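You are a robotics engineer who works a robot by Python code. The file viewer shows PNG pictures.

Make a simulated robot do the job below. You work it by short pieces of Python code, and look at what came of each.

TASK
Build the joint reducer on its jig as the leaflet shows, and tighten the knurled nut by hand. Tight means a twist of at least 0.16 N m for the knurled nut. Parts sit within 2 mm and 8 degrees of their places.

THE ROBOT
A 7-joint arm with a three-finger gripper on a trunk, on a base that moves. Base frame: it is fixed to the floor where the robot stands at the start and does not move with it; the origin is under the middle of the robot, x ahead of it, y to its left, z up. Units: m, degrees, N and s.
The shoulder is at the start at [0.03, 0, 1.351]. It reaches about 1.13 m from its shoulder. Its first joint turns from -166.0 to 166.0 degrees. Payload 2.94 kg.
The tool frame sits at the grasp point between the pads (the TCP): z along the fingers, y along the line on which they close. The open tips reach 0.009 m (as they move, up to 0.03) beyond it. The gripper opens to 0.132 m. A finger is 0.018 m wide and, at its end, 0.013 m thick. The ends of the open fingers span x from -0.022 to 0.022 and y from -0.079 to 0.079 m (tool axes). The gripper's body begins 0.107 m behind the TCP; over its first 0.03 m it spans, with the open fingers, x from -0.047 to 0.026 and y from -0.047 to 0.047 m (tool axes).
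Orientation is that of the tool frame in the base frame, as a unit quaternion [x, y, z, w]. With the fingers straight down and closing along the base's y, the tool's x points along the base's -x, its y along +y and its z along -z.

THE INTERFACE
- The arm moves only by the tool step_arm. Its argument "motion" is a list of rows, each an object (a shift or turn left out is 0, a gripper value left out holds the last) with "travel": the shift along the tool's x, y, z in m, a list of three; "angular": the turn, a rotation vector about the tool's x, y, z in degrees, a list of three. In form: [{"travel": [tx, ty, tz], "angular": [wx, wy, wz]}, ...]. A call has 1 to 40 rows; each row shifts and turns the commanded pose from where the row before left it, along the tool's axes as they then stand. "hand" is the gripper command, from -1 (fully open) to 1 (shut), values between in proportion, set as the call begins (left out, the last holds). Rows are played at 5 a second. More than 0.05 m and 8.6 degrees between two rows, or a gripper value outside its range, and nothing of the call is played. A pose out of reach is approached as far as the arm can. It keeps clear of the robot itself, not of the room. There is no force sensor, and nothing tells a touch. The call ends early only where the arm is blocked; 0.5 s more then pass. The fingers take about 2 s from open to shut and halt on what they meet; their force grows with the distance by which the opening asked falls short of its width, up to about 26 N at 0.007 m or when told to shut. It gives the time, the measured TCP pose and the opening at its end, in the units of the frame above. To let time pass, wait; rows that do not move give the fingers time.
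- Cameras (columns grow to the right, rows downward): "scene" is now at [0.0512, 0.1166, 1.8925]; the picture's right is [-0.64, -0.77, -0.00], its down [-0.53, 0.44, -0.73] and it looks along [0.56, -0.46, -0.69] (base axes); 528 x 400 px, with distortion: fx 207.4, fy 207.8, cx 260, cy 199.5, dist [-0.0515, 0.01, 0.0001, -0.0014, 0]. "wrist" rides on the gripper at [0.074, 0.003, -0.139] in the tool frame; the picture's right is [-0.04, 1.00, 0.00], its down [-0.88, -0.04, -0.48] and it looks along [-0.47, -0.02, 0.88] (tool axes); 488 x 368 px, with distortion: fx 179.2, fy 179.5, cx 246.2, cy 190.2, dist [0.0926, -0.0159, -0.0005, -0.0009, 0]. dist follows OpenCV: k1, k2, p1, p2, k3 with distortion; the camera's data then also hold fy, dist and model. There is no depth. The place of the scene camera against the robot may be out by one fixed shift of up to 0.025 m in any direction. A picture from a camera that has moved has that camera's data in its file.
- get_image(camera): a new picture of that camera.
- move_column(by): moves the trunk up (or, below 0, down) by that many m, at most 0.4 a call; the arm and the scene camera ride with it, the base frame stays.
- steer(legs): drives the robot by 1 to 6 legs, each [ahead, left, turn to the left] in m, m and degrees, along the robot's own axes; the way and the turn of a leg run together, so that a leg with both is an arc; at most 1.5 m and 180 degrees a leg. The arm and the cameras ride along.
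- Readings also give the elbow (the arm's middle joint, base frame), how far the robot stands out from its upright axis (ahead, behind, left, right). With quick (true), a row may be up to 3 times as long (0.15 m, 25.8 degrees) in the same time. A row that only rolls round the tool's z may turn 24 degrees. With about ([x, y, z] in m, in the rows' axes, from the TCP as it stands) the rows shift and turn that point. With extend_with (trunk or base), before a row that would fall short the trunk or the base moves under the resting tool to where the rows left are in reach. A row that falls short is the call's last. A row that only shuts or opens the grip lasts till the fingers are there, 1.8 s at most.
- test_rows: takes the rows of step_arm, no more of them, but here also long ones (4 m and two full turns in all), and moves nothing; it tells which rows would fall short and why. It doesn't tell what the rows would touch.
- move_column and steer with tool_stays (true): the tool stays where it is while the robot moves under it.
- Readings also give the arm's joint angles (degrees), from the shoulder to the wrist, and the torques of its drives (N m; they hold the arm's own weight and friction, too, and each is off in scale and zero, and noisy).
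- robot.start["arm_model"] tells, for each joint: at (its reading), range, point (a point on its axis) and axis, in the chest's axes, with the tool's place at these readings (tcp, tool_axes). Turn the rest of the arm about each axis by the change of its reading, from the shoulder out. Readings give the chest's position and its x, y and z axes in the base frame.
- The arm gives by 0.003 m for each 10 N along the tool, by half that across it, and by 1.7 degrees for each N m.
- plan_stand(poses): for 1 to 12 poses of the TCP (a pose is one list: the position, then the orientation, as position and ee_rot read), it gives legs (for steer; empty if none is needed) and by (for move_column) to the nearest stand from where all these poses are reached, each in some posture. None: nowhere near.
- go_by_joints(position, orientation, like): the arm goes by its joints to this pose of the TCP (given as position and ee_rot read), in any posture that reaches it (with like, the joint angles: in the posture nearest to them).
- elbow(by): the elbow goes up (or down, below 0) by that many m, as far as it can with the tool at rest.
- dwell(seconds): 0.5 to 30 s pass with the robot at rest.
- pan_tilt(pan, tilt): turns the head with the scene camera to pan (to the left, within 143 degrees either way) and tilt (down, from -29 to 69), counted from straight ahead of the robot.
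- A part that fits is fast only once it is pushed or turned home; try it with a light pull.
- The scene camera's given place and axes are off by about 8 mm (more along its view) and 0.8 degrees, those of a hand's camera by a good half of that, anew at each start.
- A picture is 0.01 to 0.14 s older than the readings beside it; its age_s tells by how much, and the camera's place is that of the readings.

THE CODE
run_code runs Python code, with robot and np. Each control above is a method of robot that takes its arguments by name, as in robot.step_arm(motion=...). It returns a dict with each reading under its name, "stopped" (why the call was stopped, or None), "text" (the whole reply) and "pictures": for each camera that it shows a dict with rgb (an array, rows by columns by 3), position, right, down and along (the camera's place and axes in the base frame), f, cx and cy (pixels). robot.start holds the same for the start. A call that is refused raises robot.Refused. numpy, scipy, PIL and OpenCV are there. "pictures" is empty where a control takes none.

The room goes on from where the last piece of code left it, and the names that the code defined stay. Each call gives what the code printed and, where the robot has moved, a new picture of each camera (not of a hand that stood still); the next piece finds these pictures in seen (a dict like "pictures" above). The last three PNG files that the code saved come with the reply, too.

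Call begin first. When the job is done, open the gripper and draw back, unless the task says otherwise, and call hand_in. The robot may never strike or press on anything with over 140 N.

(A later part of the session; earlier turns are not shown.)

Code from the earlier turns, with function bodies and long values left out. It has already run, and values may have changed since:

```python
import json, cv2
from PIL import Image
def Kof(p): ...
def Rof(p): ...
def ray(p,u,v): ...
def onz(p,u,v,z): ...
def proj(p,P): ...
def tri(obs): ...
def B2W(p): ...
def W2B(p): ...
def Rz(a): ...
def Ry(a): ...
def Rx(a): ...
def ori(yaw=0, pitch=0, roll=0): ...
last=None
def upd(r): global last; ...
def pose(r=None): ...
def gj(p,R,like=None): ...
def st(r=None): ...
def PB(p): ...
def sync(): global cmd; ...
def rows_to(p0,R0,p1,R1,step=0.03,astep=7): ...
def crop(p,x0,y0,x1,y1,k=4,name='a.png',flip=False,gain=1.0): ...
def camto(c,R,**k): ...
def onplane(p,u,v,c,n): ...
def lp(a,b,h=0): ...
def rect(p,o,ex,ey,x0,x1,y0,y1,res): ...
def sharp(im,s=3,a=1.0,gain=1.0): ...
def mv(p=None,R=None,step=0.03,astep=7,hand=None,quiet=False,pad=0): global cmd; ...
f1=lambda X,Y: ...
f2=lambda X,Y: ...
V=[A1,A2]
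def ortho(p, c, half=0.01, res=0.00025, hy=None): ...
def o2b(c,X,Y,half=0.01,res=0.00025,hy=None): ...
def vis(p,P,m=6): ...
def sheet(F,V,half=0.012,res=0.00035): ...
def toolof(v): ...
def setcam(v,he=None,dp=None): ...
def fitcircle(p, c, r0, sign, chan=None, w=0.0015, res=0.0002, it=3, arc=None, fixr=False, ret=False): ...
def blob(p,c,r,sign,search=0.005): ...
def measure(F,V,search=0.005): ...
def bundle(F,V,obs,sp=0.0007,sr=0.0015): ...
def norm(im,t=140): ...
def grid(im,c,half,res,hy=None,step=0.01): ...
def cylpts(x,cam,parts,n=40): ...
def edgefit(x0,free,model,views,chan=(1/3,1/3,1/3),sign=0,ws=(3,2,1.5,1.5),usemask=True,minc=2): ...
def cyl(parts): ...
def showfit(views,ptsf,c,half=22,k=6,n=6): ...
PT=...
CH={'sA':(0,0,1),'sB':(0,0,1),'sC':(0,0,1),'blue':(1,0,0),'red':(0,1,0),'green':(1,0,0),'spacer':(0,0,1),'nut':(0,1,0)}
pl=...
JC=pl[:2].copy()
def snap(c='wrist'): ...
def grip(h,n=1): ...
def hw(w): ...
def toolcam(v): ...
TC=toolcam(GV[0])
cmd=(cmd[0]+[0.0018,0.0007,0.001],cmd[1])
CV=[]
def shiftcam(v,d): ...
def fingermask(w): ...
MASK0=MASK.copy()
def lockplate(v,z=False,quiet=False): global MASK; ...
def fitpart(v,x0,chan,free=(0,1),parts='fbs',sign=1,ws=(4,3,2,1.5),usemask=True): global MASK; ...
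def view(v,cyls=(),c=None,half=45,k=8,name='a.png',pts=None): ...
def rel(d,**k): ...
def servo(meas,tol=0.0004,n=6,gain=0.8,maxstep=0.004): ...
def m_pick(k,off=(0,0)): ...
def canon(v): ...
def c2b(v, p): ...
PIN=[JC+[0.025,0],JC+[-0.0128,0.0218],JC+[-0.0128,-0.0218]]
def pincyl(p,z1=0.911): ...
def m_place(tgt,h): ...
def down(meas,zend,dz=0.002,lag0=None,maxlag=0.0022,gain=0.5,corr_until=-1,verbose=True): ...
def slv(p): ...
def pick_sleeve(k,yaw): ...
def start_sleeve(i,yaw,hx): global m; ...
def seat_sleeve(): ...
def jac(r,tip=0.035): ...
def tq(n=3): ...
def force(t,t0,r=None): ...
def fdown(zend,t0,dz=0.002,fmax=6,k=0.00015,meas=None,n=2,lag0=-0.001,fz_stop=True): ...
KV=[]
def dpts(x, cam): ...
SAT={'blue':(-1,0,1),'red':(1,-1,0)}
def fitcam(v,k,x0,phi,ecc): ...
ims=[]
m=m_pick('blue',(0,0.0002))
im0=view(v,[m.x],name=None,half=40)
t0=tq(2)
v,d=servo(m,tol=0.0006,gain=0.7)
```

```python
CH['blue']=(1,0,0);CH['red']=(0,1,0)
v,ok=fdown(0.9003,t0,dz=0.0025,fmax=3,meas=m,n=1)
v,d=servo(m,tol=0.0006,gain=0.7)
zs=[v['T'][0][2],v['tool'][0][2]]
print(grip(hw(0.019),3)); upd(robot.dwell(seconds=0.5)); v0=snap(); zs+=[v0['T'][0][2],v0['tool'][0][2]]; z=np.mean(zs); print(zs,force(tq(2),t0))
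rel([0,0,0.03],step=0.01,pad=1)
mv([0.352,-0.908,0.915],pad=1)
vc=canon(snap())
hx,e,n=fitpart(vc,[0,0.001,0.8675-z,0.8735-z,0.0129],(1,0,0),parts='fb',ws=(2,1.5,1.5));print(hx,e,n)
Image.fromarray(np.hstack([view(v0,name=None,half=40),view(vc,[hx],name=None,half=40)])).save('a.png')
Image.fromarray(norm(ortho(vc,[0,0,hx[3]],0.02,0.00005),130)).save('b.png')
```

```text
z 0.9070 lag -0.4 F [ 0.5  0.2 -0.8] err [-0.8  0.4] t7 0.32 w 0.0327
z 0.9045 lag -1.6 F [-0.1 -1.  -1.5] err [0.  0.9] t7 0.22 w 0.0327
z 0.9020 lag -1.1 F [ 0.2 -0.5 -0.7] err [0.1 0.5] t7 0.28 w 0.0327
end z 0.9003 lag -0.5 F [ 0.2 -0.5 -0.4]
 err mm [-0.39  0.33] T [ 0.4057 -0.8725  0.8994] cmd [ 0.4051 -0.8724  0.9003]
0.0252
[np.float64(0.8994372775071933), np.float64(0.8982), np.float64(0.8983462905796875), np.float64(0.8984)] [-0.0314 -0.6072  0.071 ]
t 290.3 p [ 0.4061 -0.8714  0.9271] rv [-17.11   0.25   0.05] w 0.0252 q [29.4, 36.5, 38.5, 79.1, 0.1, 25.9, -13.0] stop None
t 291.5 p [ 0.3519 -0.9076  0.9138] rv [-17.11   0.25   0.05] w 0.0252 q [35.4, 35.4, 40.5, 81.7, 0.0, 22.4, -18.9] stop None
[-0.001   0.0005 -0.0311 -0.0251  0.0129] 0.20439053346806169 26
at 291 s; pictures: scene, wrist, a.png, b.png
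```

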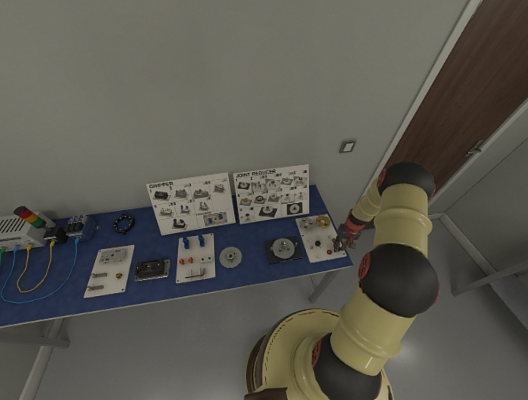

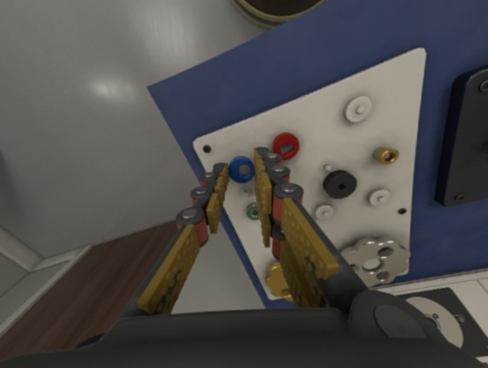

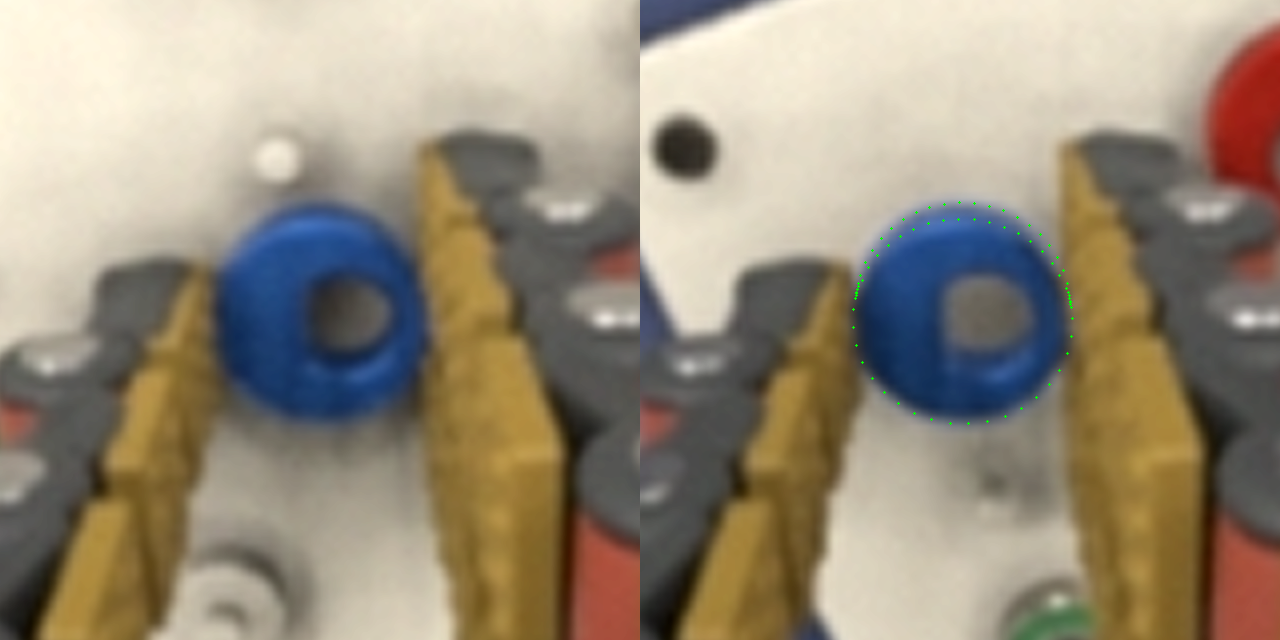

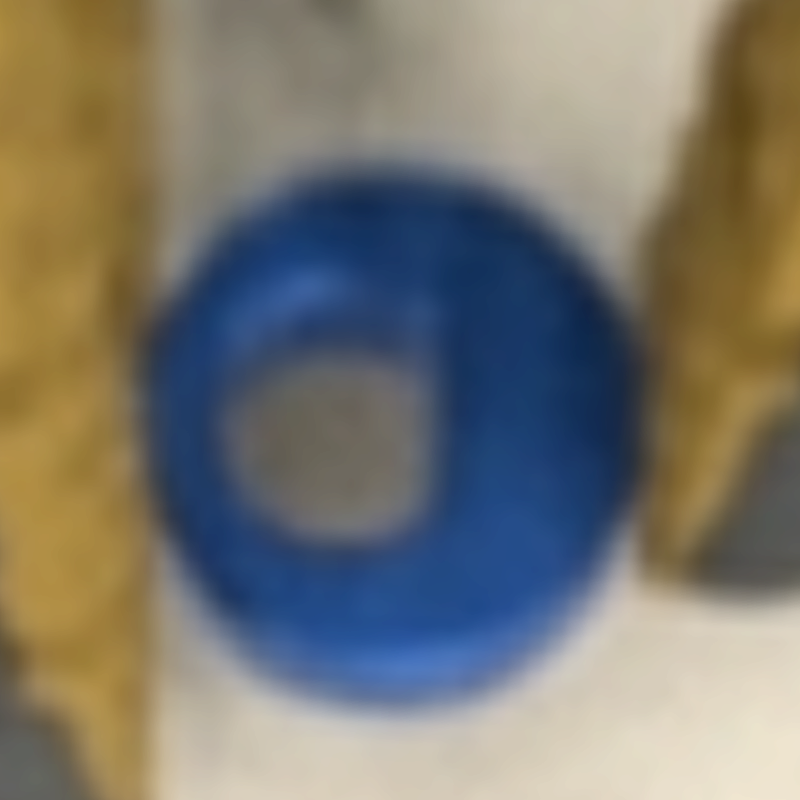

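```python
ims=[]
for z in [0.941,0.944,0.947]:
    ims.append(np.hstack([norm(ortho(CV[i],[*JC,z],0.01,0.0001),150) for i in [0,1,6,7,8]]+[norm(ortho(V[i],[*JC,z],0.01,0.0001),150) for i in [13]]))
im=np.ascontiguousarray(np.vstack(ims))
for a in range(6):
    for b in range(3): cv2.circle(im,(100+200*a,100+200*b),40,(0,255,0),1)
Image.fromarray(im).save('a.png')
HB=np.array([-0.0007,0.0030,-0.032])
mv([0.352,-0.908,1.0]); mv([JC[0]-0.003,JC[1],1.0],ori(-90),astep=8); mv([*cmd[0][:2],0.985],step=0.01,pad=1)
m=m_place(JC,HB); v,d=servo(m,tol=0.0005,gain=0.7)
SH=np.array([*JC,0.913,0.944,0.004])
view(v,[SH],name='b.png')
```

```text
t 292.5 p [ 0.3533 -0.9081  0.9975] rv [-17.11   0.     0.  ] w 0.0252 q [35.4, 26.3, 38.4, 86.9, 0.1, 28.1, -18.9] stop None
t 295.0 p [ 0.4079 -0.622   0.9996] rv [-90.18   0.27   0.21] w 0.0252 q [4.2, 20.9, 41.4, 93.9, 0.6, 23.3, 84.9] stop None
t 296.4 p [ 0.4089 -0.6239  0.9837] rv [-90.11   0.11   0.23] w 0.0252 q [4.4, 22.5, 42.0, 93.0, 0.6, 22.1, 84.6] stop None
 err mm [-0.45 -1.15] T [ 0.4085 -0.625   0.9833] cmd [ 0.4081 -0.6254  0.985 ]
 err mm [0.12 0.14] T [ 0.4079 -0.6263  0.9834] cmd [ 0.4078 -0.6262  0.985 ]
at 297 s; pictures: scene, wrist, a.png, b.png
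```

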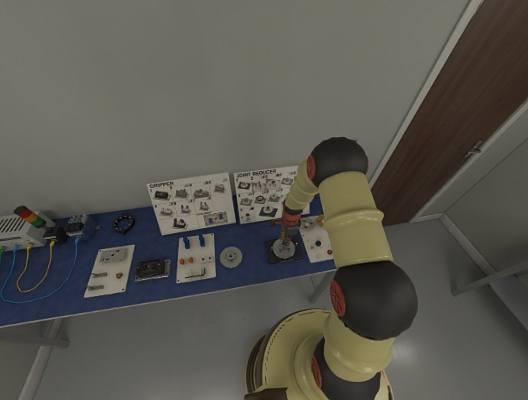

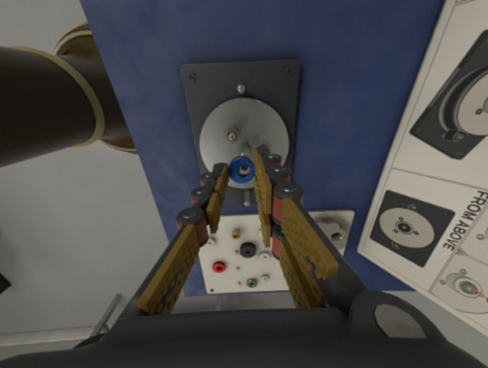

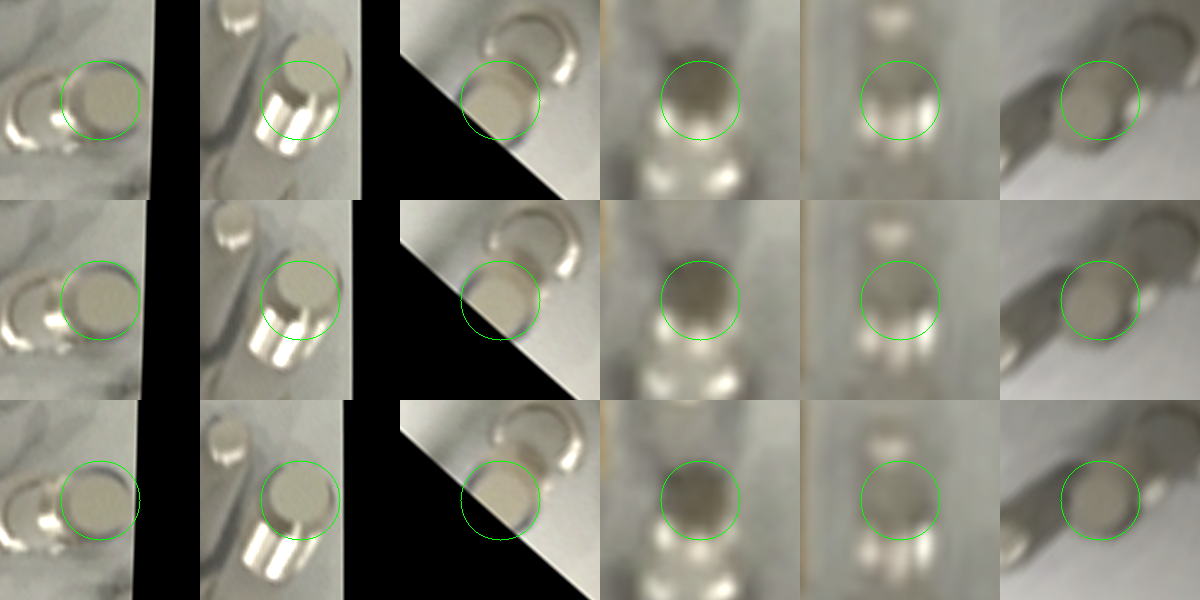

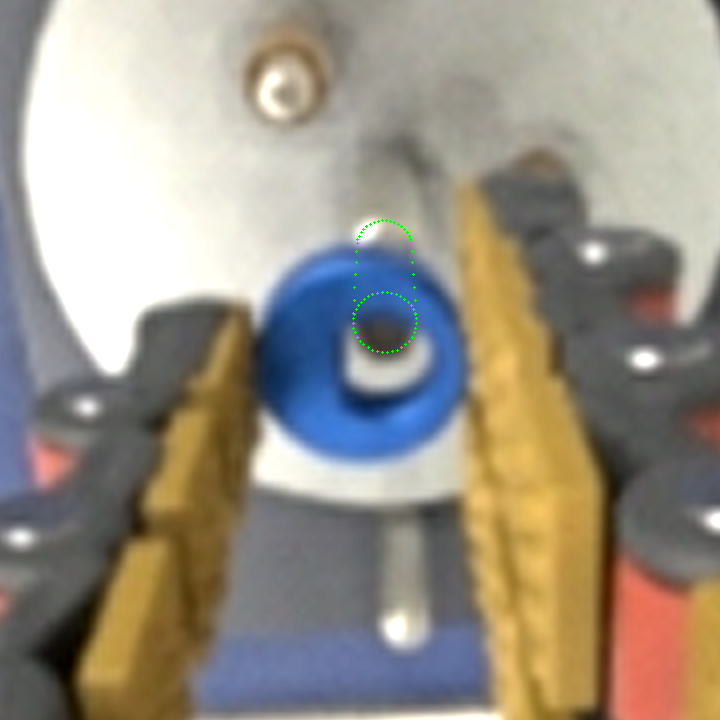

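```python
SH[3]=0.947
def sdown(zend,t0,meas,dz=0.003,fmax=4,g=0.5,lag0=-0.001,n=1):
    # descend with both picture and force corrections
    while True:
        F=force(tq(n),t0); v=snap(); d=np.array(meas(v))
        L=(v['T'][0][2]+v['tool'][0][2])/2-cmd[0][2]-lag0
        print('z %.4f lag %.1f F'%(cmd[0][2],L*1000),F.round(1),'err',(d*1000).round(1),'t7 %.2f'%last['joint torques'][6],'w',last['grip_width'])
        if F[2]>fmax: print('CONTACT'); return v,False
        if cmd[0][2]<zend+1e-6: return v,True
        c=np.clip(F[:2]*0.00015,-0.0008,0.0008) if np.linalg.norm(F[:2])>1.8 else np.clip(d[:2]*g,-0.001,0.001)
        rel([c[0],c[1],-min(dz,cmd[0][2]-zend)],quiet=True,pad=1)
t0=tq(3)
v,ok=sdown(0.950,t0,m)
view(v,[SH])
```

```text
z 0.9850 lag -0.5 F [-0.1 -0.9 -0.3] err [0.  0.3] t7 0.37 w 0.0252
z 0.9820 lag -1.4 F [-0.5 -0.4  0.1] err [-0.4 -0.3] t7 0.20 w 0.0252
z 0.9790 lag -1.7 F [ 0.1 -1.  -0.3] err [-0.2 -0. ] t7 0.26 w 0.0252
z 0.9760 lag -1.3 F [-0.1  0.1 -0.2] err [-0.3  0.1] t7 0.28 w 0.0252
z 0.9730 lag -0.8 F [ 0.2 -0.   0.3] err [-0.3  0.8] t7 0.33 w 0.0252
z 0.9700 lag -1.3 F [-0.  0. -1.] err [-0.8  0.5] t7 0.28 w 0.0252
z 0.9670 lag -0.9 F [-0.1  0.2  0.5] err [-0.3  0.4] t7 0.36 w 0.0252
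z 0.9640 lag -1.8 F [ 0.3 -0.4 -0.1] err [ 0.2 -0.2] t7 0.28 w 0.0252
z 0.9610 lag -0.7 F [ 0.2 -0.2 -0.5] err [0.2 0. ] t7 0.29 w 0.0252
z 0.9580 lag -0.5 F [-0.2 -0.1 -0.5] err [0.4 0.3] t7 0.33 w 0.0252
z 0.9550 lag -0.6 F [ 0.4  0.4 -0.5] err [0.3 0.7] t7 0.24 w 0.0252
z 0.9520 lag -0.5 F [-0.2  0.8 -1.2] err [-0.8 -0.1] t7 0.36 w 0.0252
z 0.9500 lag 0.2 F [-1.  -0.   1.6] err [-0.3  0.3] t7 0.23 w 0.0252
at 312 s; pictures: scene, wrist, a.png
```

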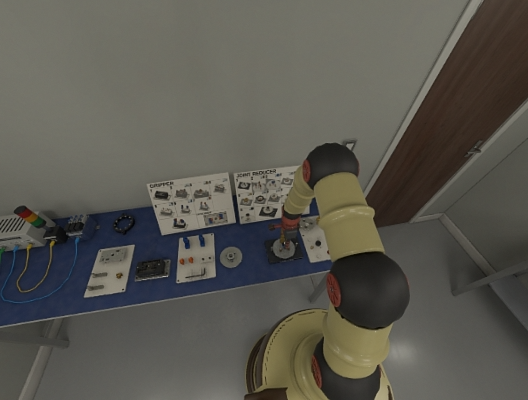

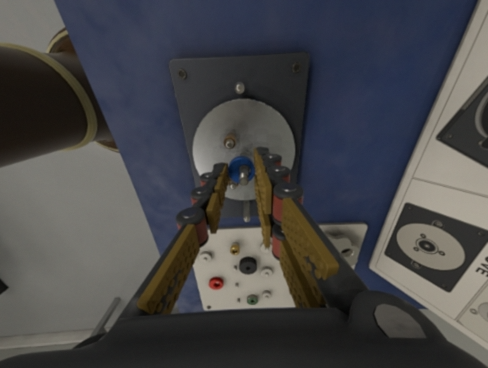

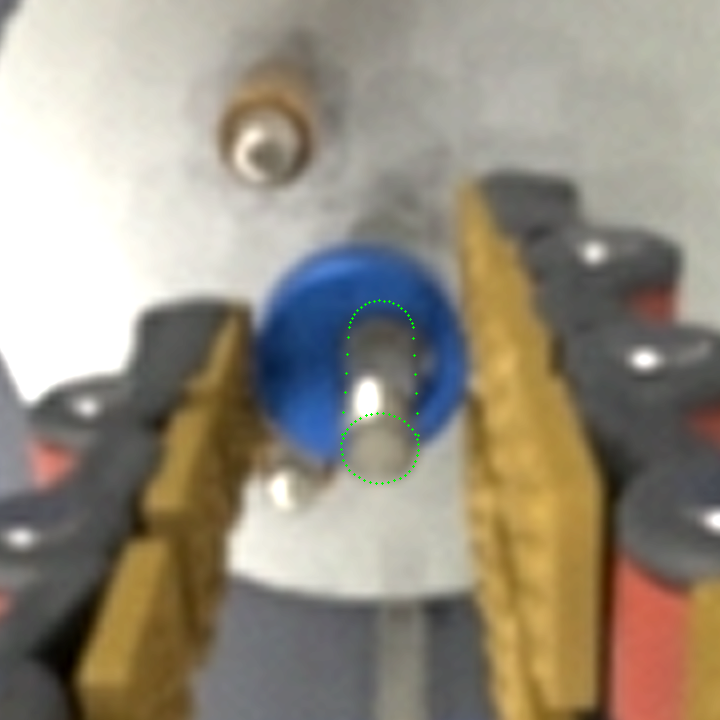

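```python
v,ok=sdown(0.9425,t0,m,dz=0.001,n=2,fmax=4)
view(v,[SH])
```

```text
z 0.9500 lag 0.1 F [-1.3  0.5  1.8] err [-0.3  0.3] t7 0.36 w 0.0252
z 0.9490 lag -1.2 F [-0.7 -2.  -1.4] err [0.1 0.2] t7 0.32 w 0.0252
z 0.9480 lag -0.5 F [-0.3  0.4 -0.4] err [-0.   0.4] t7 0.29 w 0.0252
z 0.9470 lag -1.0 F [-0.3 -1.6 -0.6] err [-0.   0.1] t7 0.35 w 0.0252
z 0.9460 lag -1.2 F [-0.5 -2.7  0.2] err [0. 0.] t7 0.32 w 0.0252
z 0.9450 lag -1.0 F [ 0.3 -0.1 -0.1] err [-0.   0.3] t7 0.35 w 0.0252
z 0.9440 lag -0.5 F [-0.2 -1.3  0.3] err [0.  0.1] t7 0.29 w 0.0252
z 0.9430 lag -1.5 F [-0.3 -2.4  0.5] err [0.  0.1] t7 0.28 w 0.0252
z 0.9425 lag -1.1 F [-0.2 -2.3 -0.7] err [0.  0.1] t7 0.16 w 0.0252
at 326 s; pictures: scene, wrist, a.png
```

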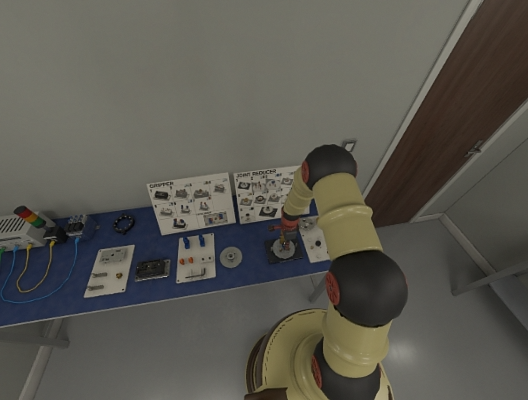

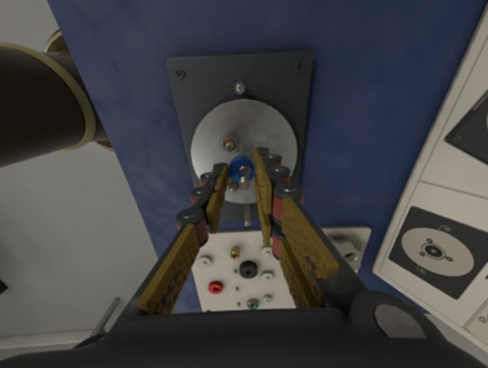

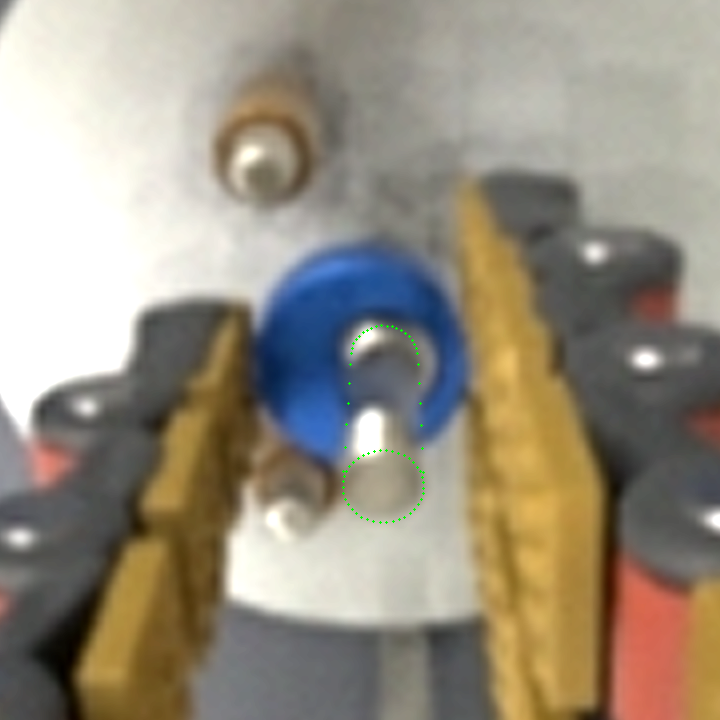

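```python
v,ok=sdown(0.9365,t0,m,dz=0.001,n=2,fmax=2.5)
view(v,[SH])
```

```text
z 0.9425 lag -1.1 F [-0.4 -3.2 -0.1] err [0.  0.1] t7 0.28 w 0.0252
z 0.9415 lag -0.1 F [ 0.4 -0.5 -0.9] err [0.  0.4] t7 0.27 w 0.0252
z 0.9405 lag 0.1 F [ 0.8  0.4 -0.9] err [-0.1  0.4] t7 0.32 w 0.0252
z 0.9395 lag 0.0 F [0.7 0.6 0.1] err [-0.   0.4] t7 0.34 w 0.0252
z 0.9385 lag -0.2 F [ 0.3 -1.5 -0.4] err [0.1 0.1] t7 0.29 w 0.0252
z 0.9375 lag -0.3 F [-0.  -2.6  0.5] err [0.1 0.1] t7 0.33 w 0.0252
z 0.9365 lag -1.3 F [ 0.3 -1.  -1.5] err [0.1 0.2] t7 0.20 w 0.0252
at 336 s; pictures: scene, wrist, a.png
```

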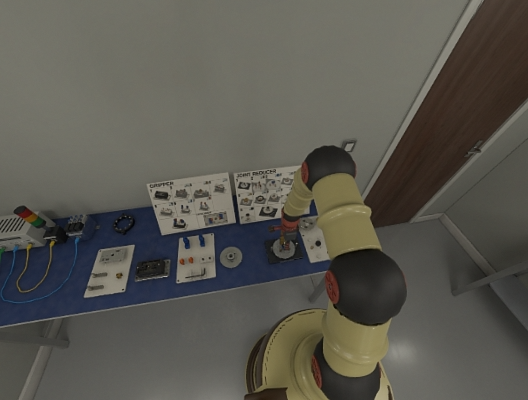

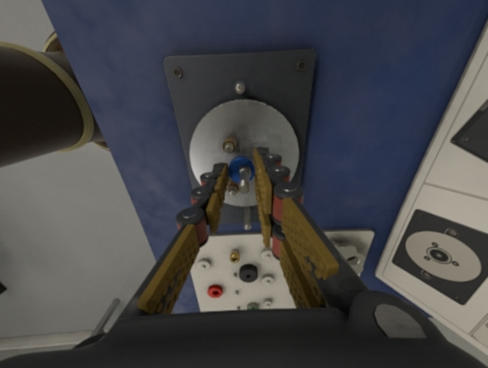

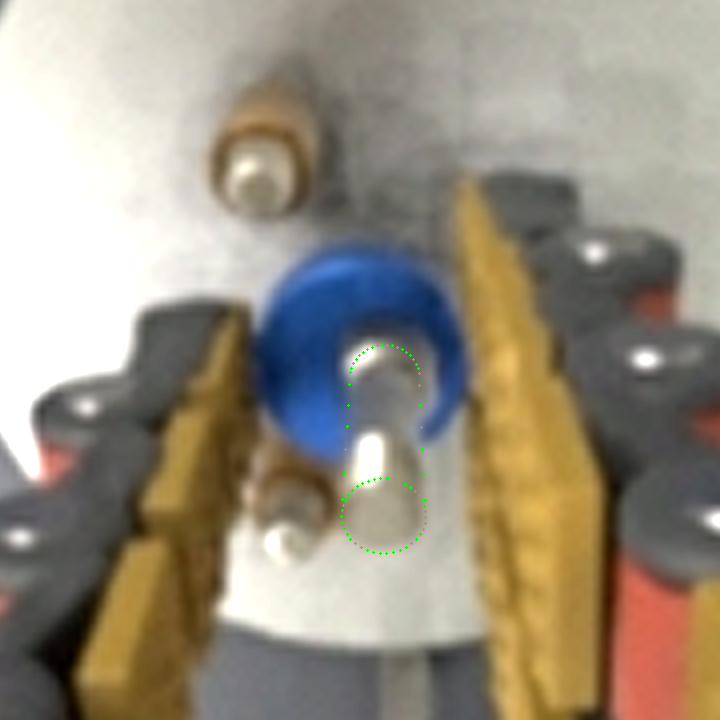

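```python
grip(hw(0.031),2); upd(robot.dwell(seconds=0.5))
mv([*cmd[0][:2],0.95],step=0.004); mv([*cmd[0][:2],1.0],step=0.015)
grip(hw(0.09))
JV=[]
for p,yaw in [([0.411,-0.60,0.99],-90),([0.37,-0.625,0.99],0),([0.41,-0.65,0.99],80)]:
    mv(p,ori(yaw),astep=8,pad=1); v=snap(); lockplate(v); JV.append(v)
xb=np.array([JC[0]-0.0025,JC[1],0.8833,0.8893,0.0129])
Image.fromarray(np.hstack([view(v,[xb],c=[*JC,0.89],half=28,k=8,name=None) for v in JV])).save('a.png')
```

```text
t 339.4 p [ 0.4079 -0.6262  0.949 ] rv [-89.95  -0.11  -0.23] w 0.0312 q [4.5, 26.5, 43.2, 90.6, 0.3, 19.7, 84.8] stop None
t 340.6 p [ 0.4075 -0.6264  0.9983] rv [-89.95  -0.02  -0.16] w 0.0312 q [4.6, 21.2, 41.4, 93.6, 0.2, 23.8, 84.7] stop None
t 342.9 p [ 0.4102 -0.6014  0.9877] rv [-89.95  -0.16   0.02] w 0.0898 q [1.7, 22.2, 41.8, 93.0, -0.3, 22.8, 88.1] stop None
lock [-0.5267 -0.3046  0.    ] 0.1 80
t 345.6 p [ 0.3718 -0.6244  0.9869] rv [ 0.06 -0.01 -0.11] w 0.0898 q [4.6, 18.7, 43.7, 98.0, -0.3, 19.4, -5.0] stop None
lock [-0.0855 -0.4296  0.    ] 0.11 80
t 348.0 p [ 0.411  -0.6503  0.9888] rv [79.8  -0.03  0.25] w 0.0898 q [7.2, 22.8, 41.4, 92.2, 0.3, 23.5, -87.7] stop None
lock [0.3985 0.4552 0.    ] 0.09 74
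at 348 s; pictures: scene, wrist, a.png
```

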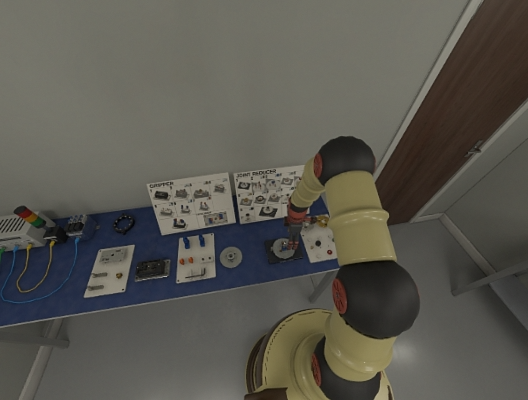

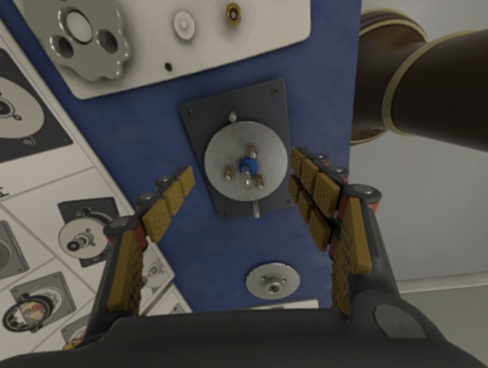

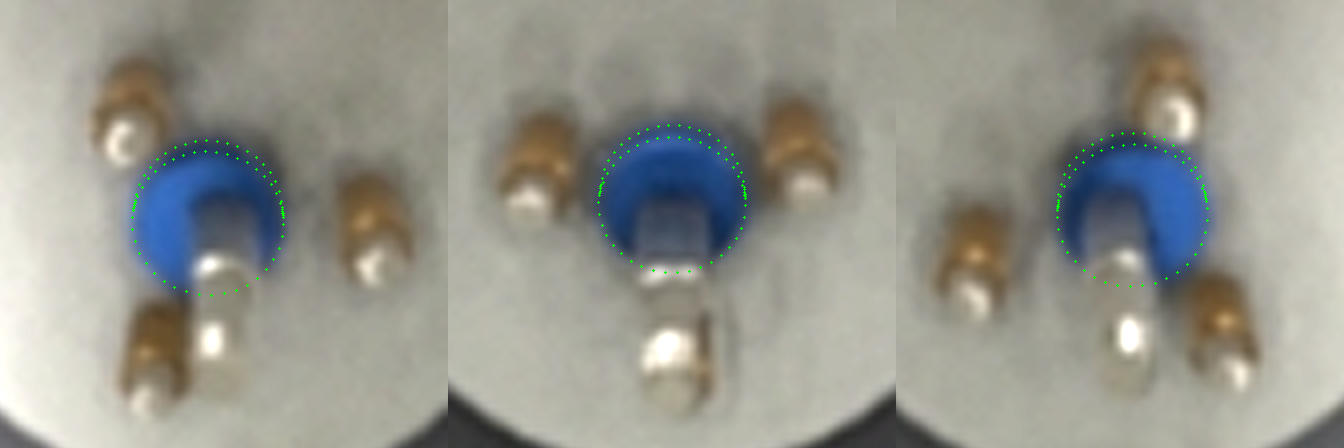

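```python
DV=[]
grip(hw(0.03))
mv([0.45,-0.75,1.0],ori(90))
for p,yaw in [([0.536,-0.735,0.945],90),([0.536,-0.835,0.945],90),([0.536,-0.78,0.97],90)]:
    mv(p,ori(yaw),astep=8,pad=1); DV.append(snap())
mv([0.536,-0.85,0.97],ori(0),astep=8)
for p,yaw in [([0.536,-0.85,0.96],-90),([0.536,-0.93,0.96],-90)]:
    mv(p,ori(yaw),astep=8,pad=1); DV.append(snap())
G=np.array([0.5361,-0.7943]);Y=np.array([0.5367,-0.8941])
Image.fromarray(np.vstack([np.hstack([norm(ortho(DV[i],[*G,0.880],0.05,0.00022),130) for i in (0,2,3)]),np.hstack([norm(ortho(DV[i],[*Y,0.880],0.05,0.00022),130) for i in (1,2,4)])])).save('a.png')
```

```text
t 351.4 p [ 0.451  -0.7504  0.9966] rv [89.89  0.09  0.07] w 0.0298 q [16.5, 28.2, 37.5, 84.5, 0.0, 29.5, -107.0] stop None
t 352.8 p [ 0.5377 -0.7332  0.9439] rv [89.89  0.09  0.07] w 0.0298 q [12.9, 42.9, 32.9, 69.8, 0.0, 34.1, -103.3] stop None
t 354.2 p [ 0.5367 -0.8342  0.944 ] rv [89.89  0.    0.  ] w 0.0298 q [21.2, 46.9, 30.3, 64.9, 0.1, 37.6, -111.8] stop None
t 355.3 p [ 0.5364 -0.7786  0.9678] rv [89.89  0.09  0.07] w 0.0298 q [16.8, 41.8, 31.7, 69.5, -0.1, 36.6, -107.1] stop None
t 358.1 p [ 0.5383 -0.8499  0.9661] rv [-0.06  0.23 -0.03] w 0.0298 q [22.4, 45.5, 29.4, 65.1, 0.0, 39.9, -22.9] stop None
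t 361.0 p [ 0.5367 -0.8499  0.9583] rv [-89.95   0.07  -0.09] w 0.0298 q [22.4, 46.2, 29.6, 64.8, 0.0, 39.2, 67.0] stop None
t 362.3 p [ 0.5377 -0.929   0.9585] rv [-89.95   0.14  -0.18] w 0.0298 q [28.2, 51.6, 26.1, 58.5, 0.1, 43.6, 61.3] stop None
at 362 s; pictures: scene, wrist, a.png
```

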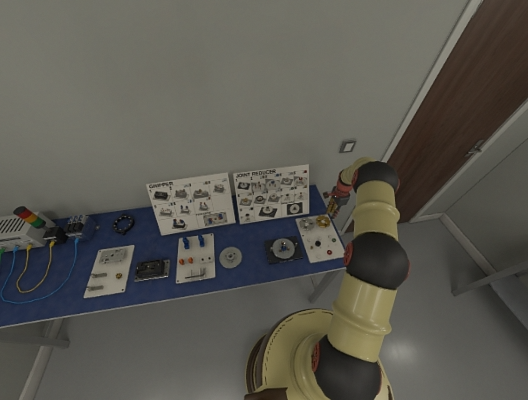

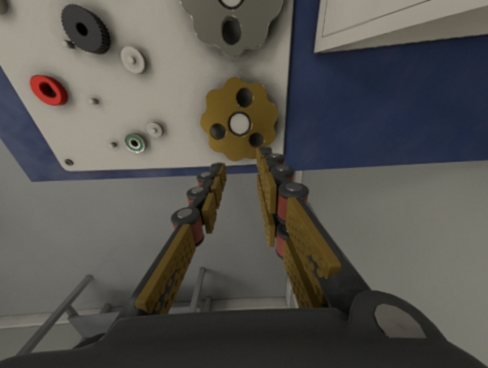

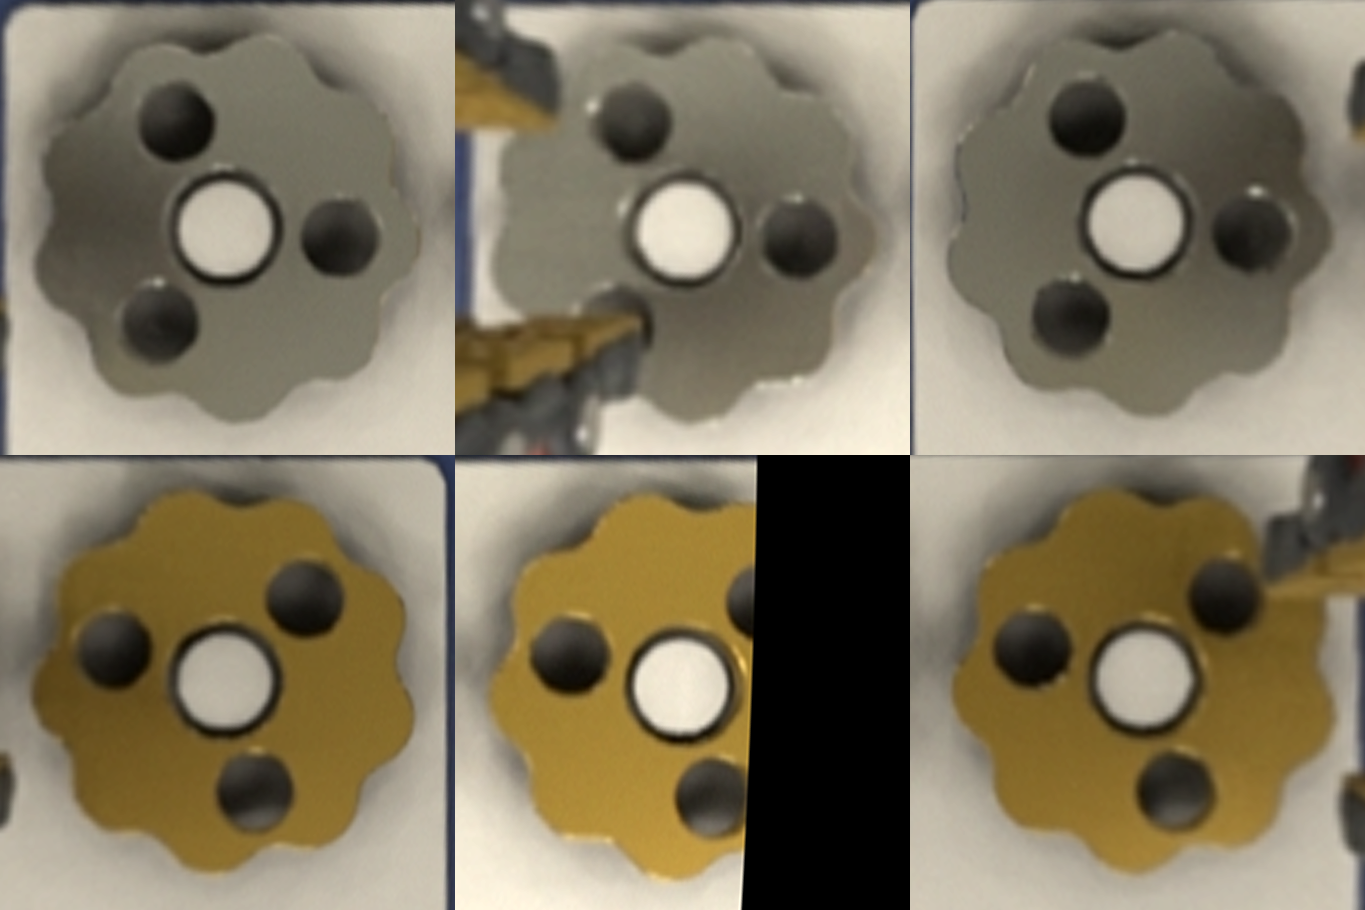

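```python
def holes(x,cam,n=24,centre=False):
    # x: cx,cy,ztop,ang/100,R,rh,rc
    a=np.arange(n)*2*np.pi/n;N=np.stack([np.cos(a),np.sin(a),0*a],1);T=np.stack([-np.sin(a),np.cos(a),0*a],1)
    Ps=[np.array([x[0]+x[4]*np.cos(x[3]*100+k*2*np.pi/3),x[1]+x[4]*np.sin(x[3]*100+k*2*np.pi/3),x[2]])+N*x[5] for k in range(3)]
    if centre: Ps.append(np.array(x[:3])+N*x[6])
    return np.vstack(Ps),np.tile(T,(len(Ps),1)),np.tile(N,(len(Ps),1))
def lobes(x,cam,n=144):
    # x: cx,cy,z0,z1,ang/100,R,amp,amp2
    a=np.arange(n)*2*np.pi/n;t=9*(a-x[4]*100);r=x[5]+x[6]*np.cos(t)+x[7]*np.cos(2*t);dr=-9*x[6]*np.sin(t)-18*x[7]*np.sin(2*t)
    u=np.stack([np.cos(a),np.sin(a),0*a],1);w=np.stack([-np.sin(a),np.cos(a),0*a],1)
    T=u*dr[:,None]+w*r[:,None];T/=np.linalg.norm(T,axis=1,keepdims=True);N=np.stack([T[:,1],-T[:,0],0*a],1)
    P=u*r[:,None]+[x[0],x[1],0];near=((cam-P)[:,:2]*N[:,:2]).sum(1)>0;P[:,2]=np.where(near,x[2],x[3]);return P,T,N
MASK=MASK0
def lockpeg(v,c):
    o=fitcircle(v,[*c,0.8778],0.0105,-1); shiftcam(v,np.r_[c-o[0][:2],0]); return o
DX={}
for k,c,a,ch,vs in [('grey',G,-93,(1/3,1/3,1/3),[V[i] for i in (1,2,4,5,11,12,13,15,17)]),('gold',Y,75,(1,0,0),[V[i] for i in (1,2,3,12,14,15,17,19)])]:
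    x,e,_=edgefit([*c,0.880,np.radians(a)/100,0.0253,0.0087,0.013],range(6),holes,vs,ch,1,ws=(3,2,1.5,1.5));print(k,x,np.degrees(x[3]*100),e);DX[k]=x
    for v in ([DV[0],DV[3]] if k=='grey' else [DV[1],DV[4]]):
        y,e,_=edgefit(x,[0,1,3,4,5],holes,[v],ch,1,ws=(3,2,1.5,1.5),usemask=False);print('  ',y,np.degrees(y[3]*100),e)
vs=[V[i] for i in (1,2,3,12,14,15,17,19)]
LY,e,_=edgefit([*Y,0.873,0.880,np.radians(95)/100,0.0408,0.002,0],range(8),lobes,vs,(1,0,-1),-1,ws=(3,2,1.5,1.5));print(LY,np.degrees(LY[4]*100),e)
Image.fromarray(showfit(vs,lambda v:np.vstack([lobes(LY,v['position'])[0],holes(DX['gold'],0,centre=True)[0]]),[*Y,0.878],half=55,k=3,n=4)).save('a.png')
```

```text
grey [ 0.5363 -0.7943  0.8806 -0.0165  0.0254  0.0086  0.013 ] -94.78391666046359 0.19816134135284943
   [ 0.5359 -0.7939  0.8806 -0.0165  0.0254  0.0086  0.013 ] -94.72959002965986 0.19182475137843236
   [ 0.5369 -0.7941  0.8806 -0.0165  0.0253  0.0085  0.013 ] -94.82313398552593 0.10362283809775141
gold [ 0.5368 -0.8941  0.8805  0.0131  0.0255  0.0085  0.013 ] 75.26107458751196 0.19989816439624059
   [ 0.5371 -0.8936  0.8805  0.0131  0.0251  0.0085  0.013 ] 75.1389282266757 0.19930003595826895
   [ 0.5373 -0.8957  0.8805  0.0131  0.0256  0.0085  0.013 ] 75.0647636739622 0.19658912020385466
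[ 0.5368 -0.894   0.8745  0.8811  0.0166  0.0402  0.0023 -0.0002] 95.25189185482292 0.20608722729307982
at 362 s; pictures: a.png
```

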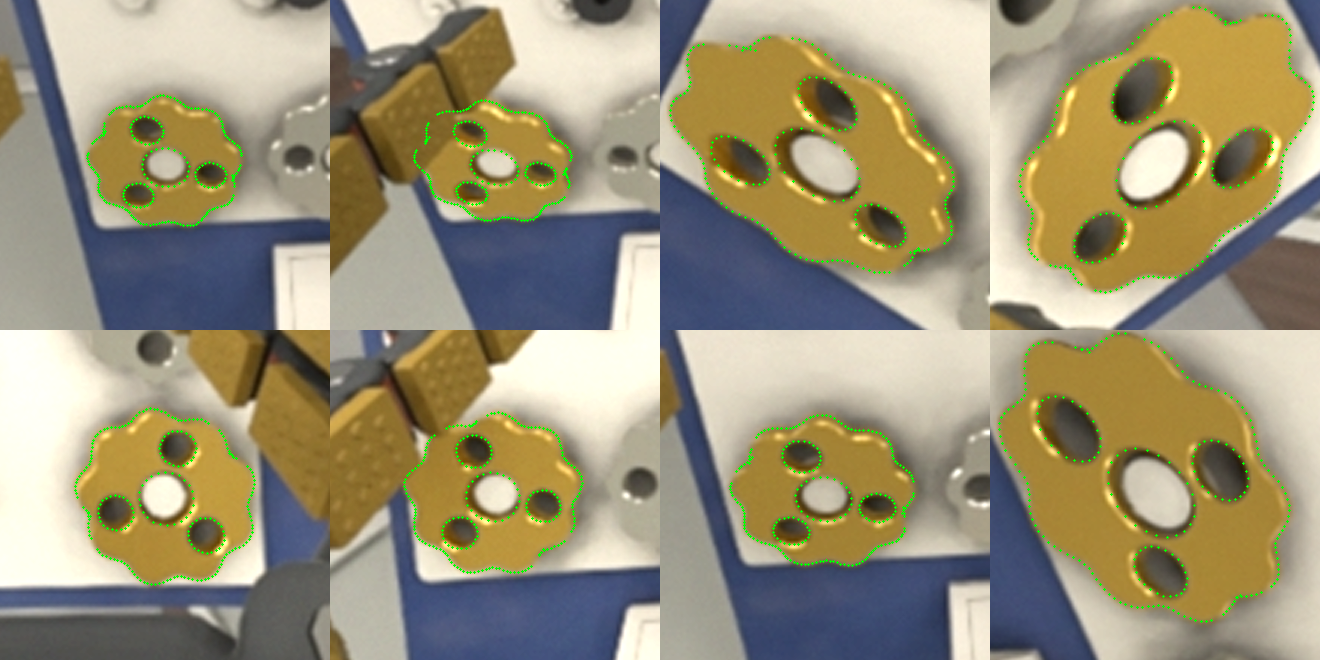

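```python
def tip(w): return 0.0297-(0.0677-np.sqrt(0.0677**2-(w/2-0.017)**2))
def fitdisc(v,x0,ch,free=(0,1,3)):
    global MASK
    MASK=fingermask(v['w']); x,e,dbg=edgefit(x0,free,holes,[v],ch,1,ws=(3,2,1.5,1.5)); MASK=MASK0; return x,e
DCH={'grey':(1/3,1/3,1/3),'gold':(1,0,0)}
def m_disc(k):
    def m(v):
        x,e=fitdisc(v,DX[k],DCH[k]); m.x=x; m.e=e
        return x[:2]-(v['T'][0]+v['T'][1]@[0,0.0012+0.0005,0.025])[:2]
    return m
mv([0.536,-0.93,0.98]); grip(hw(0.096))
mv([G[0]-0.0015,G[1],0.96],ori(-84.8)); mv([*cmd[0][:2],0.915],step=0.015,pad=1)
m=m_disc('grey'); v,d=servo(m,tol=0.0006,gain=0.7); print(np.degrees(m.x[3]*100),m.e)
view(v,pts=holes(m.x,0,centre=True)[0],half=70,k=6)
```

```text
t 362.9 p [ 0.5362 -0.9304  0.9792] rv [-90.11   0.07  -0.09] w 0.0298 q [28.2, 49.6, 26.0, 59.6, 0.0, 44.5, 61.2] stop None
t 366.0 p [ 0.5348 -0.7936  0.9583] rv [-84.9   -0.01  -0.16] w 0.0955 q [17.9, 43.3, 31.6, 68.3, 0.1, 36.6, 66.4] stop None
t 367.1 p [ 0.536  -0.794   0.9132] rv [-84.9    0.15  -0.17] w 0.0955 q [18.1, 48.1, 31.9, 65.4, 0.3, 34.5, 66.2] stop None
 err mm [-1.37  0.26] T [ 0.5357 -0.7945  0.913 ] cmd [ 0.5346 -0.7943  0.915 ]
 err mm [-0.43 -0.42] T [ 0.5353 -0.7943  0.9143] cmd [ 0.5336 -0.7941  0.915 ]
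 err mm [ 0.42 -0.41] T [ 0.5344 -0.7943  0.9136] cmd [ 0.5333 -0.7944  0.915 ]
-94.73542953983188 0.19522265643765918
at 368 s; pictures: scene, wrist, a.png
```

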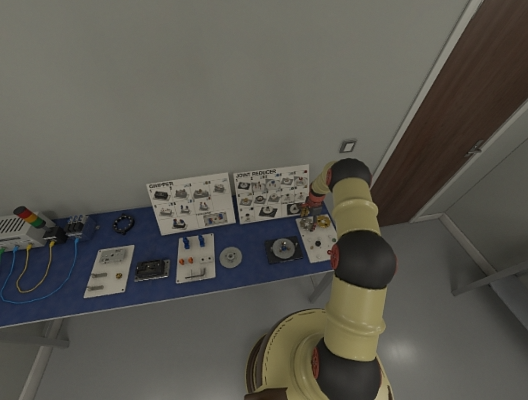

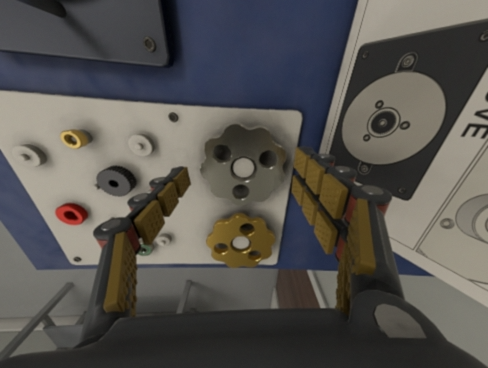

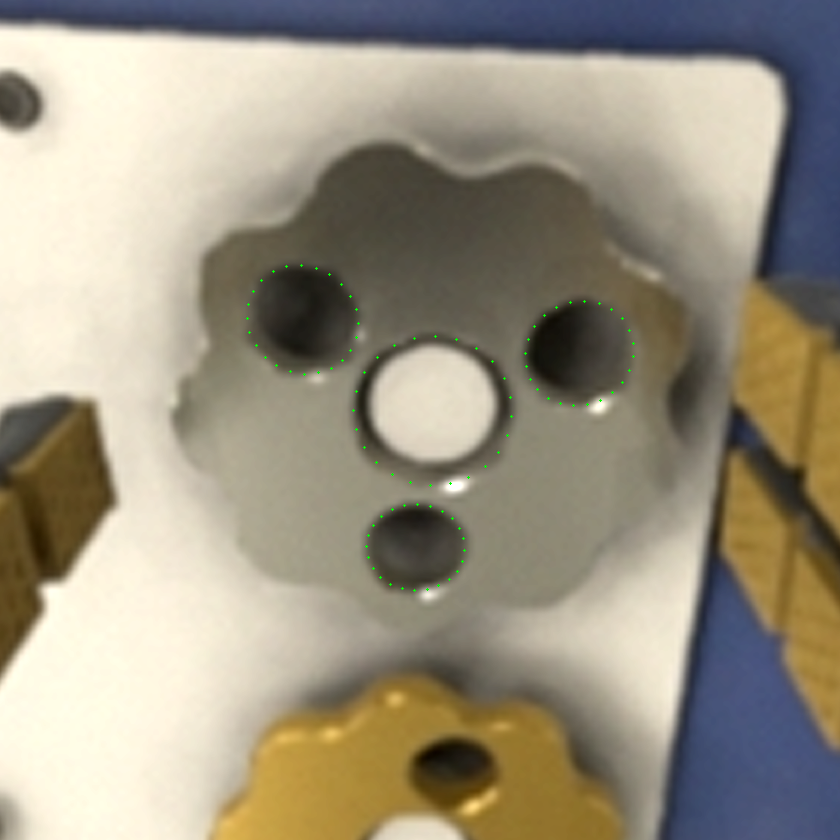

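```python
def grab_disc(k):
    mv([*cmd[0][:2],0.9015],step=0.005,pad=1); v,d=servo(m,tol=0.0006,gain=0.7); t0=tq(2)
    zs=[v['T'][0][2],v['tool'][0][2]]
    print(grip(hw(0.074),3)); upd(robot.dwell(seconds=0.5)); v0=snap(); zs+=[v0['T'][0][2],v0['tool'][0][2]]; z=np.mean(zs); print(zs,force(tq(2),t0))
    a=np.degrees(m.x[3]*100)-np.degrees(np.arctan2(-cmd[1][1,0],-cmd[1][0,0]))
    h0,e=fitdisc(canon(v0),[0,0.0015,DX[k][2]-z,np.radians(a)/100,*DX[k][4:]],DCH[k]);print('down',h0,np.degrees(h0[3]*100),e)
    rel([0,0,0.012],step=0.003); rel([0,0,0.02],step=0.01,pad=1); print(force(tq(2),t0))
    vc=canon(snap())
    h,e=fitdisc(vc,h0,DCH[k]);print('up',h,np.degrees(h[3]*100),e)
    Image.fromarray(np.hstack([view(canon(v0),pts=holes(h0,0,centre=True)[0],half=65,k=5,name=None),view(vc,pts=holes(h,0,centre=True)[0],half=65,k=5,name=None)])).save('a.png')
    return h
hd=grab_disc('grey')
```

```text
t 369.2 p [ 0.5363 -0.7951  0.9005] rv [-84.9   -0.01  -0.16] w 0.0955 q [18.2, 49.6, 32.0, 64.5, 0.3, 33.7, 66.1] stop None
 err mm [-0.69  0.71] T [ 0.5352 -0.7949  0.8994] cmd [ 0.5333 -0.7944  0.9015]
 err mm [-0.06 -0.38] T [ 0.535  -0.7946  0.8984] cmd [ 0.5329 -0.7939  0.9015]
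0.0838
[np.float64(0.898432504151248), np.float64(0.8998), np.float64(0.8988600899557672), np.float64(0.9001)] [ 1.2213 -0.3016  0.9964]
down [ 0.0002  0.0009 -0.0187 -0.0017  0.0254  0.0086  0.013 ] -9.986840671687096 0.19902242144557647
t 374.9 p [ 0.5342 -0.793   0.9114] rv [-84.9    0.14  -0.33] w 0.0838 q [18.1, 48.0, 32.0, 65.6, 0.3, 34.2, 66.2] stop None
t 376.0 p [ 0.533  -0.7938  0.9317] rv [-84.9    0.14  -0.33] w 0.0838 q [18.1, 45.9, 32.0, 66.9, 0.3, 35.1, 66.1] stop None
[ 0.0693  0.4189 -1.9576]
up [ 0.0001  0.0004 -0.0187 -0.0018  0.0254  0.0086  0.013 ] -10.273778161004003 0.30109393009940416
at 377 s; pictures: scene, wrist, a.png
```

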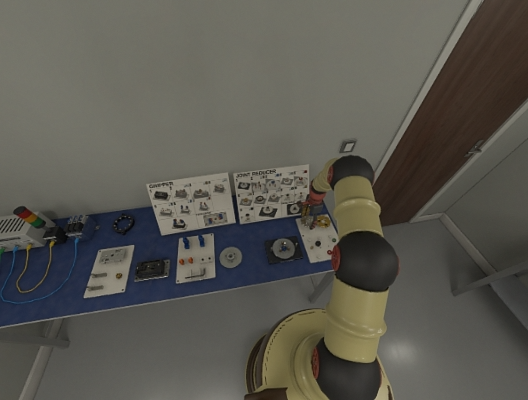

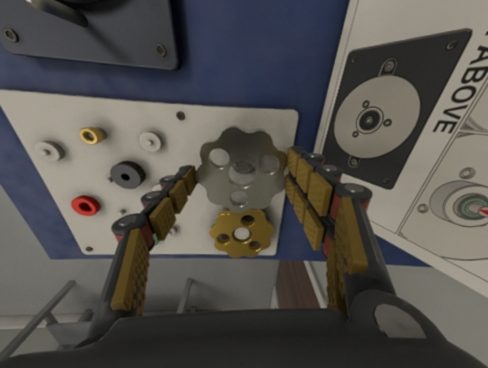

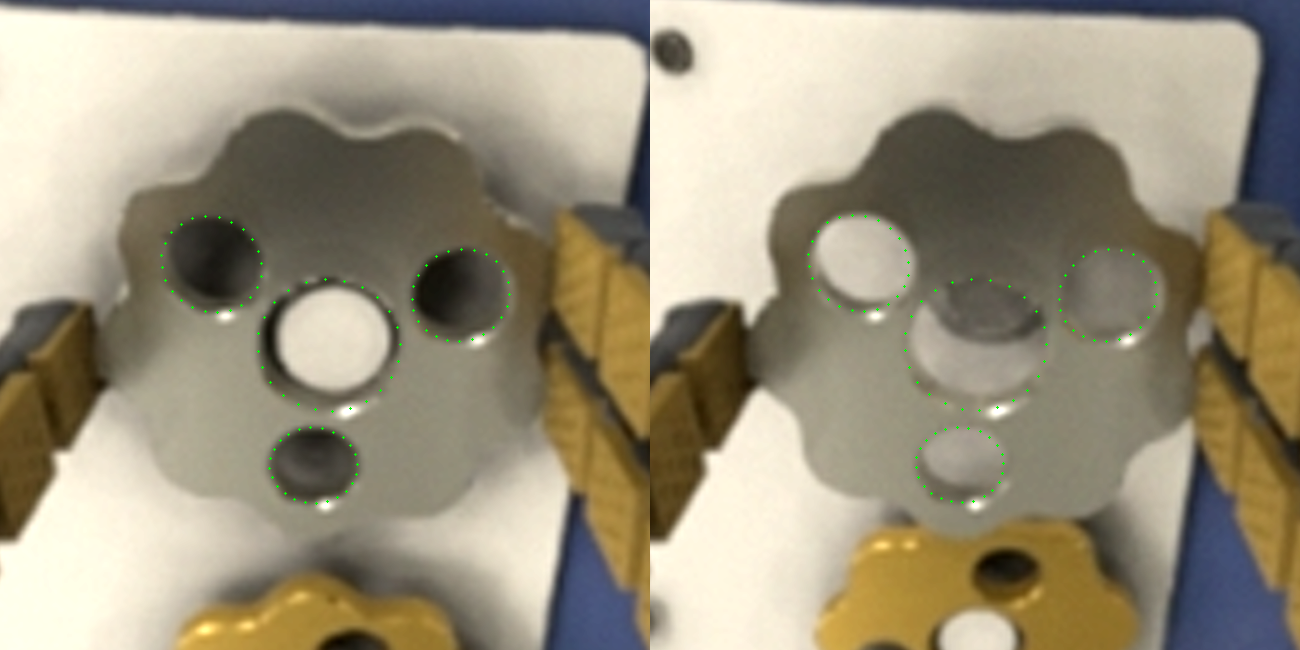

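```python
HELD=None
_fm=fingermask
def fingermask(w):
    m=_fm(w)
    if HELD is not None:
        r,z0,z1=HELD;a=np.linspace(0,2*np.pi,40)
        pts=np.vstack([np.stack([r*np.cos(a),r*np.sin(a),0*a+z],1) for z in (z0,z1)])
        cv2.fillConvexPoly(m,cv2.convexHull(proj(TC,pts).astype(np.int32)),1)
    return m
HELD=(0.047,0.017,0.027)
mv([*cmd[0][:2],0.99]); mv([JC[0]-0.003,JC[1],0.99],ori(-110)); mv([*cmd[0][:2],0.98],pad=1)
HD=np.array([0.0002,0.0008,-0.0258])
m=m_place(JC+[-0.0018,0],HD); v,d=servo(m,tol=0.001,gain=0.7)
mv([*cmd[0][:2],0.945],step=0.005,pad=1); v,d=servo(m,tol=0.0006,gain=0.7)
t0=tq(3)
view(v,[SH]+[pincyl(p) for p in PIN],half=70,k=6,pts=cylpts(pl,v['position'],'fn',100)[0])
```

```text
t 378.4 p [ 0.5328 -0.7951  0.9894] rv [-84.9    0.15  -0.17] w 0.0838 q [18.2, 40.2, 31.1, 70.1, 0.3, 38.5, 66.0] stop None
t 380.9 p [ 0.4108 -0.6245  0.9878] rv [-110.13    0.11   -0.2 ] w 0.0838 q [4.5, 22.3, 41.9, 92.6, 0.9, 23.0, 104.2] stop None
t 381.6 p [ 0.4101 -0.6253  0.9764] rv [-110.13    0.11   -0.2 ] w 0.0838 q [4.5, 23.4, 42.3, 92.0, 0.8, 22.1, 104.3] stop None
 err mm [-1.66  0.5 ] T [ 0.4104 -0.6256  0.9755] cmd [ 0.4081 -0.6254  0.98  ]
 err mm [0.02 0.61] T [ 0.4087 -0.6257  0.9777] cmd [ 0.4069 -0.625   0.98  ]
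t 384.2 p [ 0.4086 -0.6243  0.9436] rv [-110.13    0.11   -0.2 ] w 0.0838 q [4.5, 26.8, 43.6, 90.2, 0.9, 19.2, 104.2] stop None
 err mm [0.94 0.15] T [ 0.4078 -0.6252  0.9438] cmd [ 0.4069 -0.625   0.945 ]
 err mm [0.37 0.59] T [ 0.4082 -0.6256  0.9425] cmd [ 0.4076 -0.6249  0.945 ]
 err mm [ 0.12 -0.53] T [ 0.4085 -0.6245  0.9437] cmd [ 0.4078 -0.6245  0.945 ]
at 387 s; pictures: scene, wrist, a.png
```

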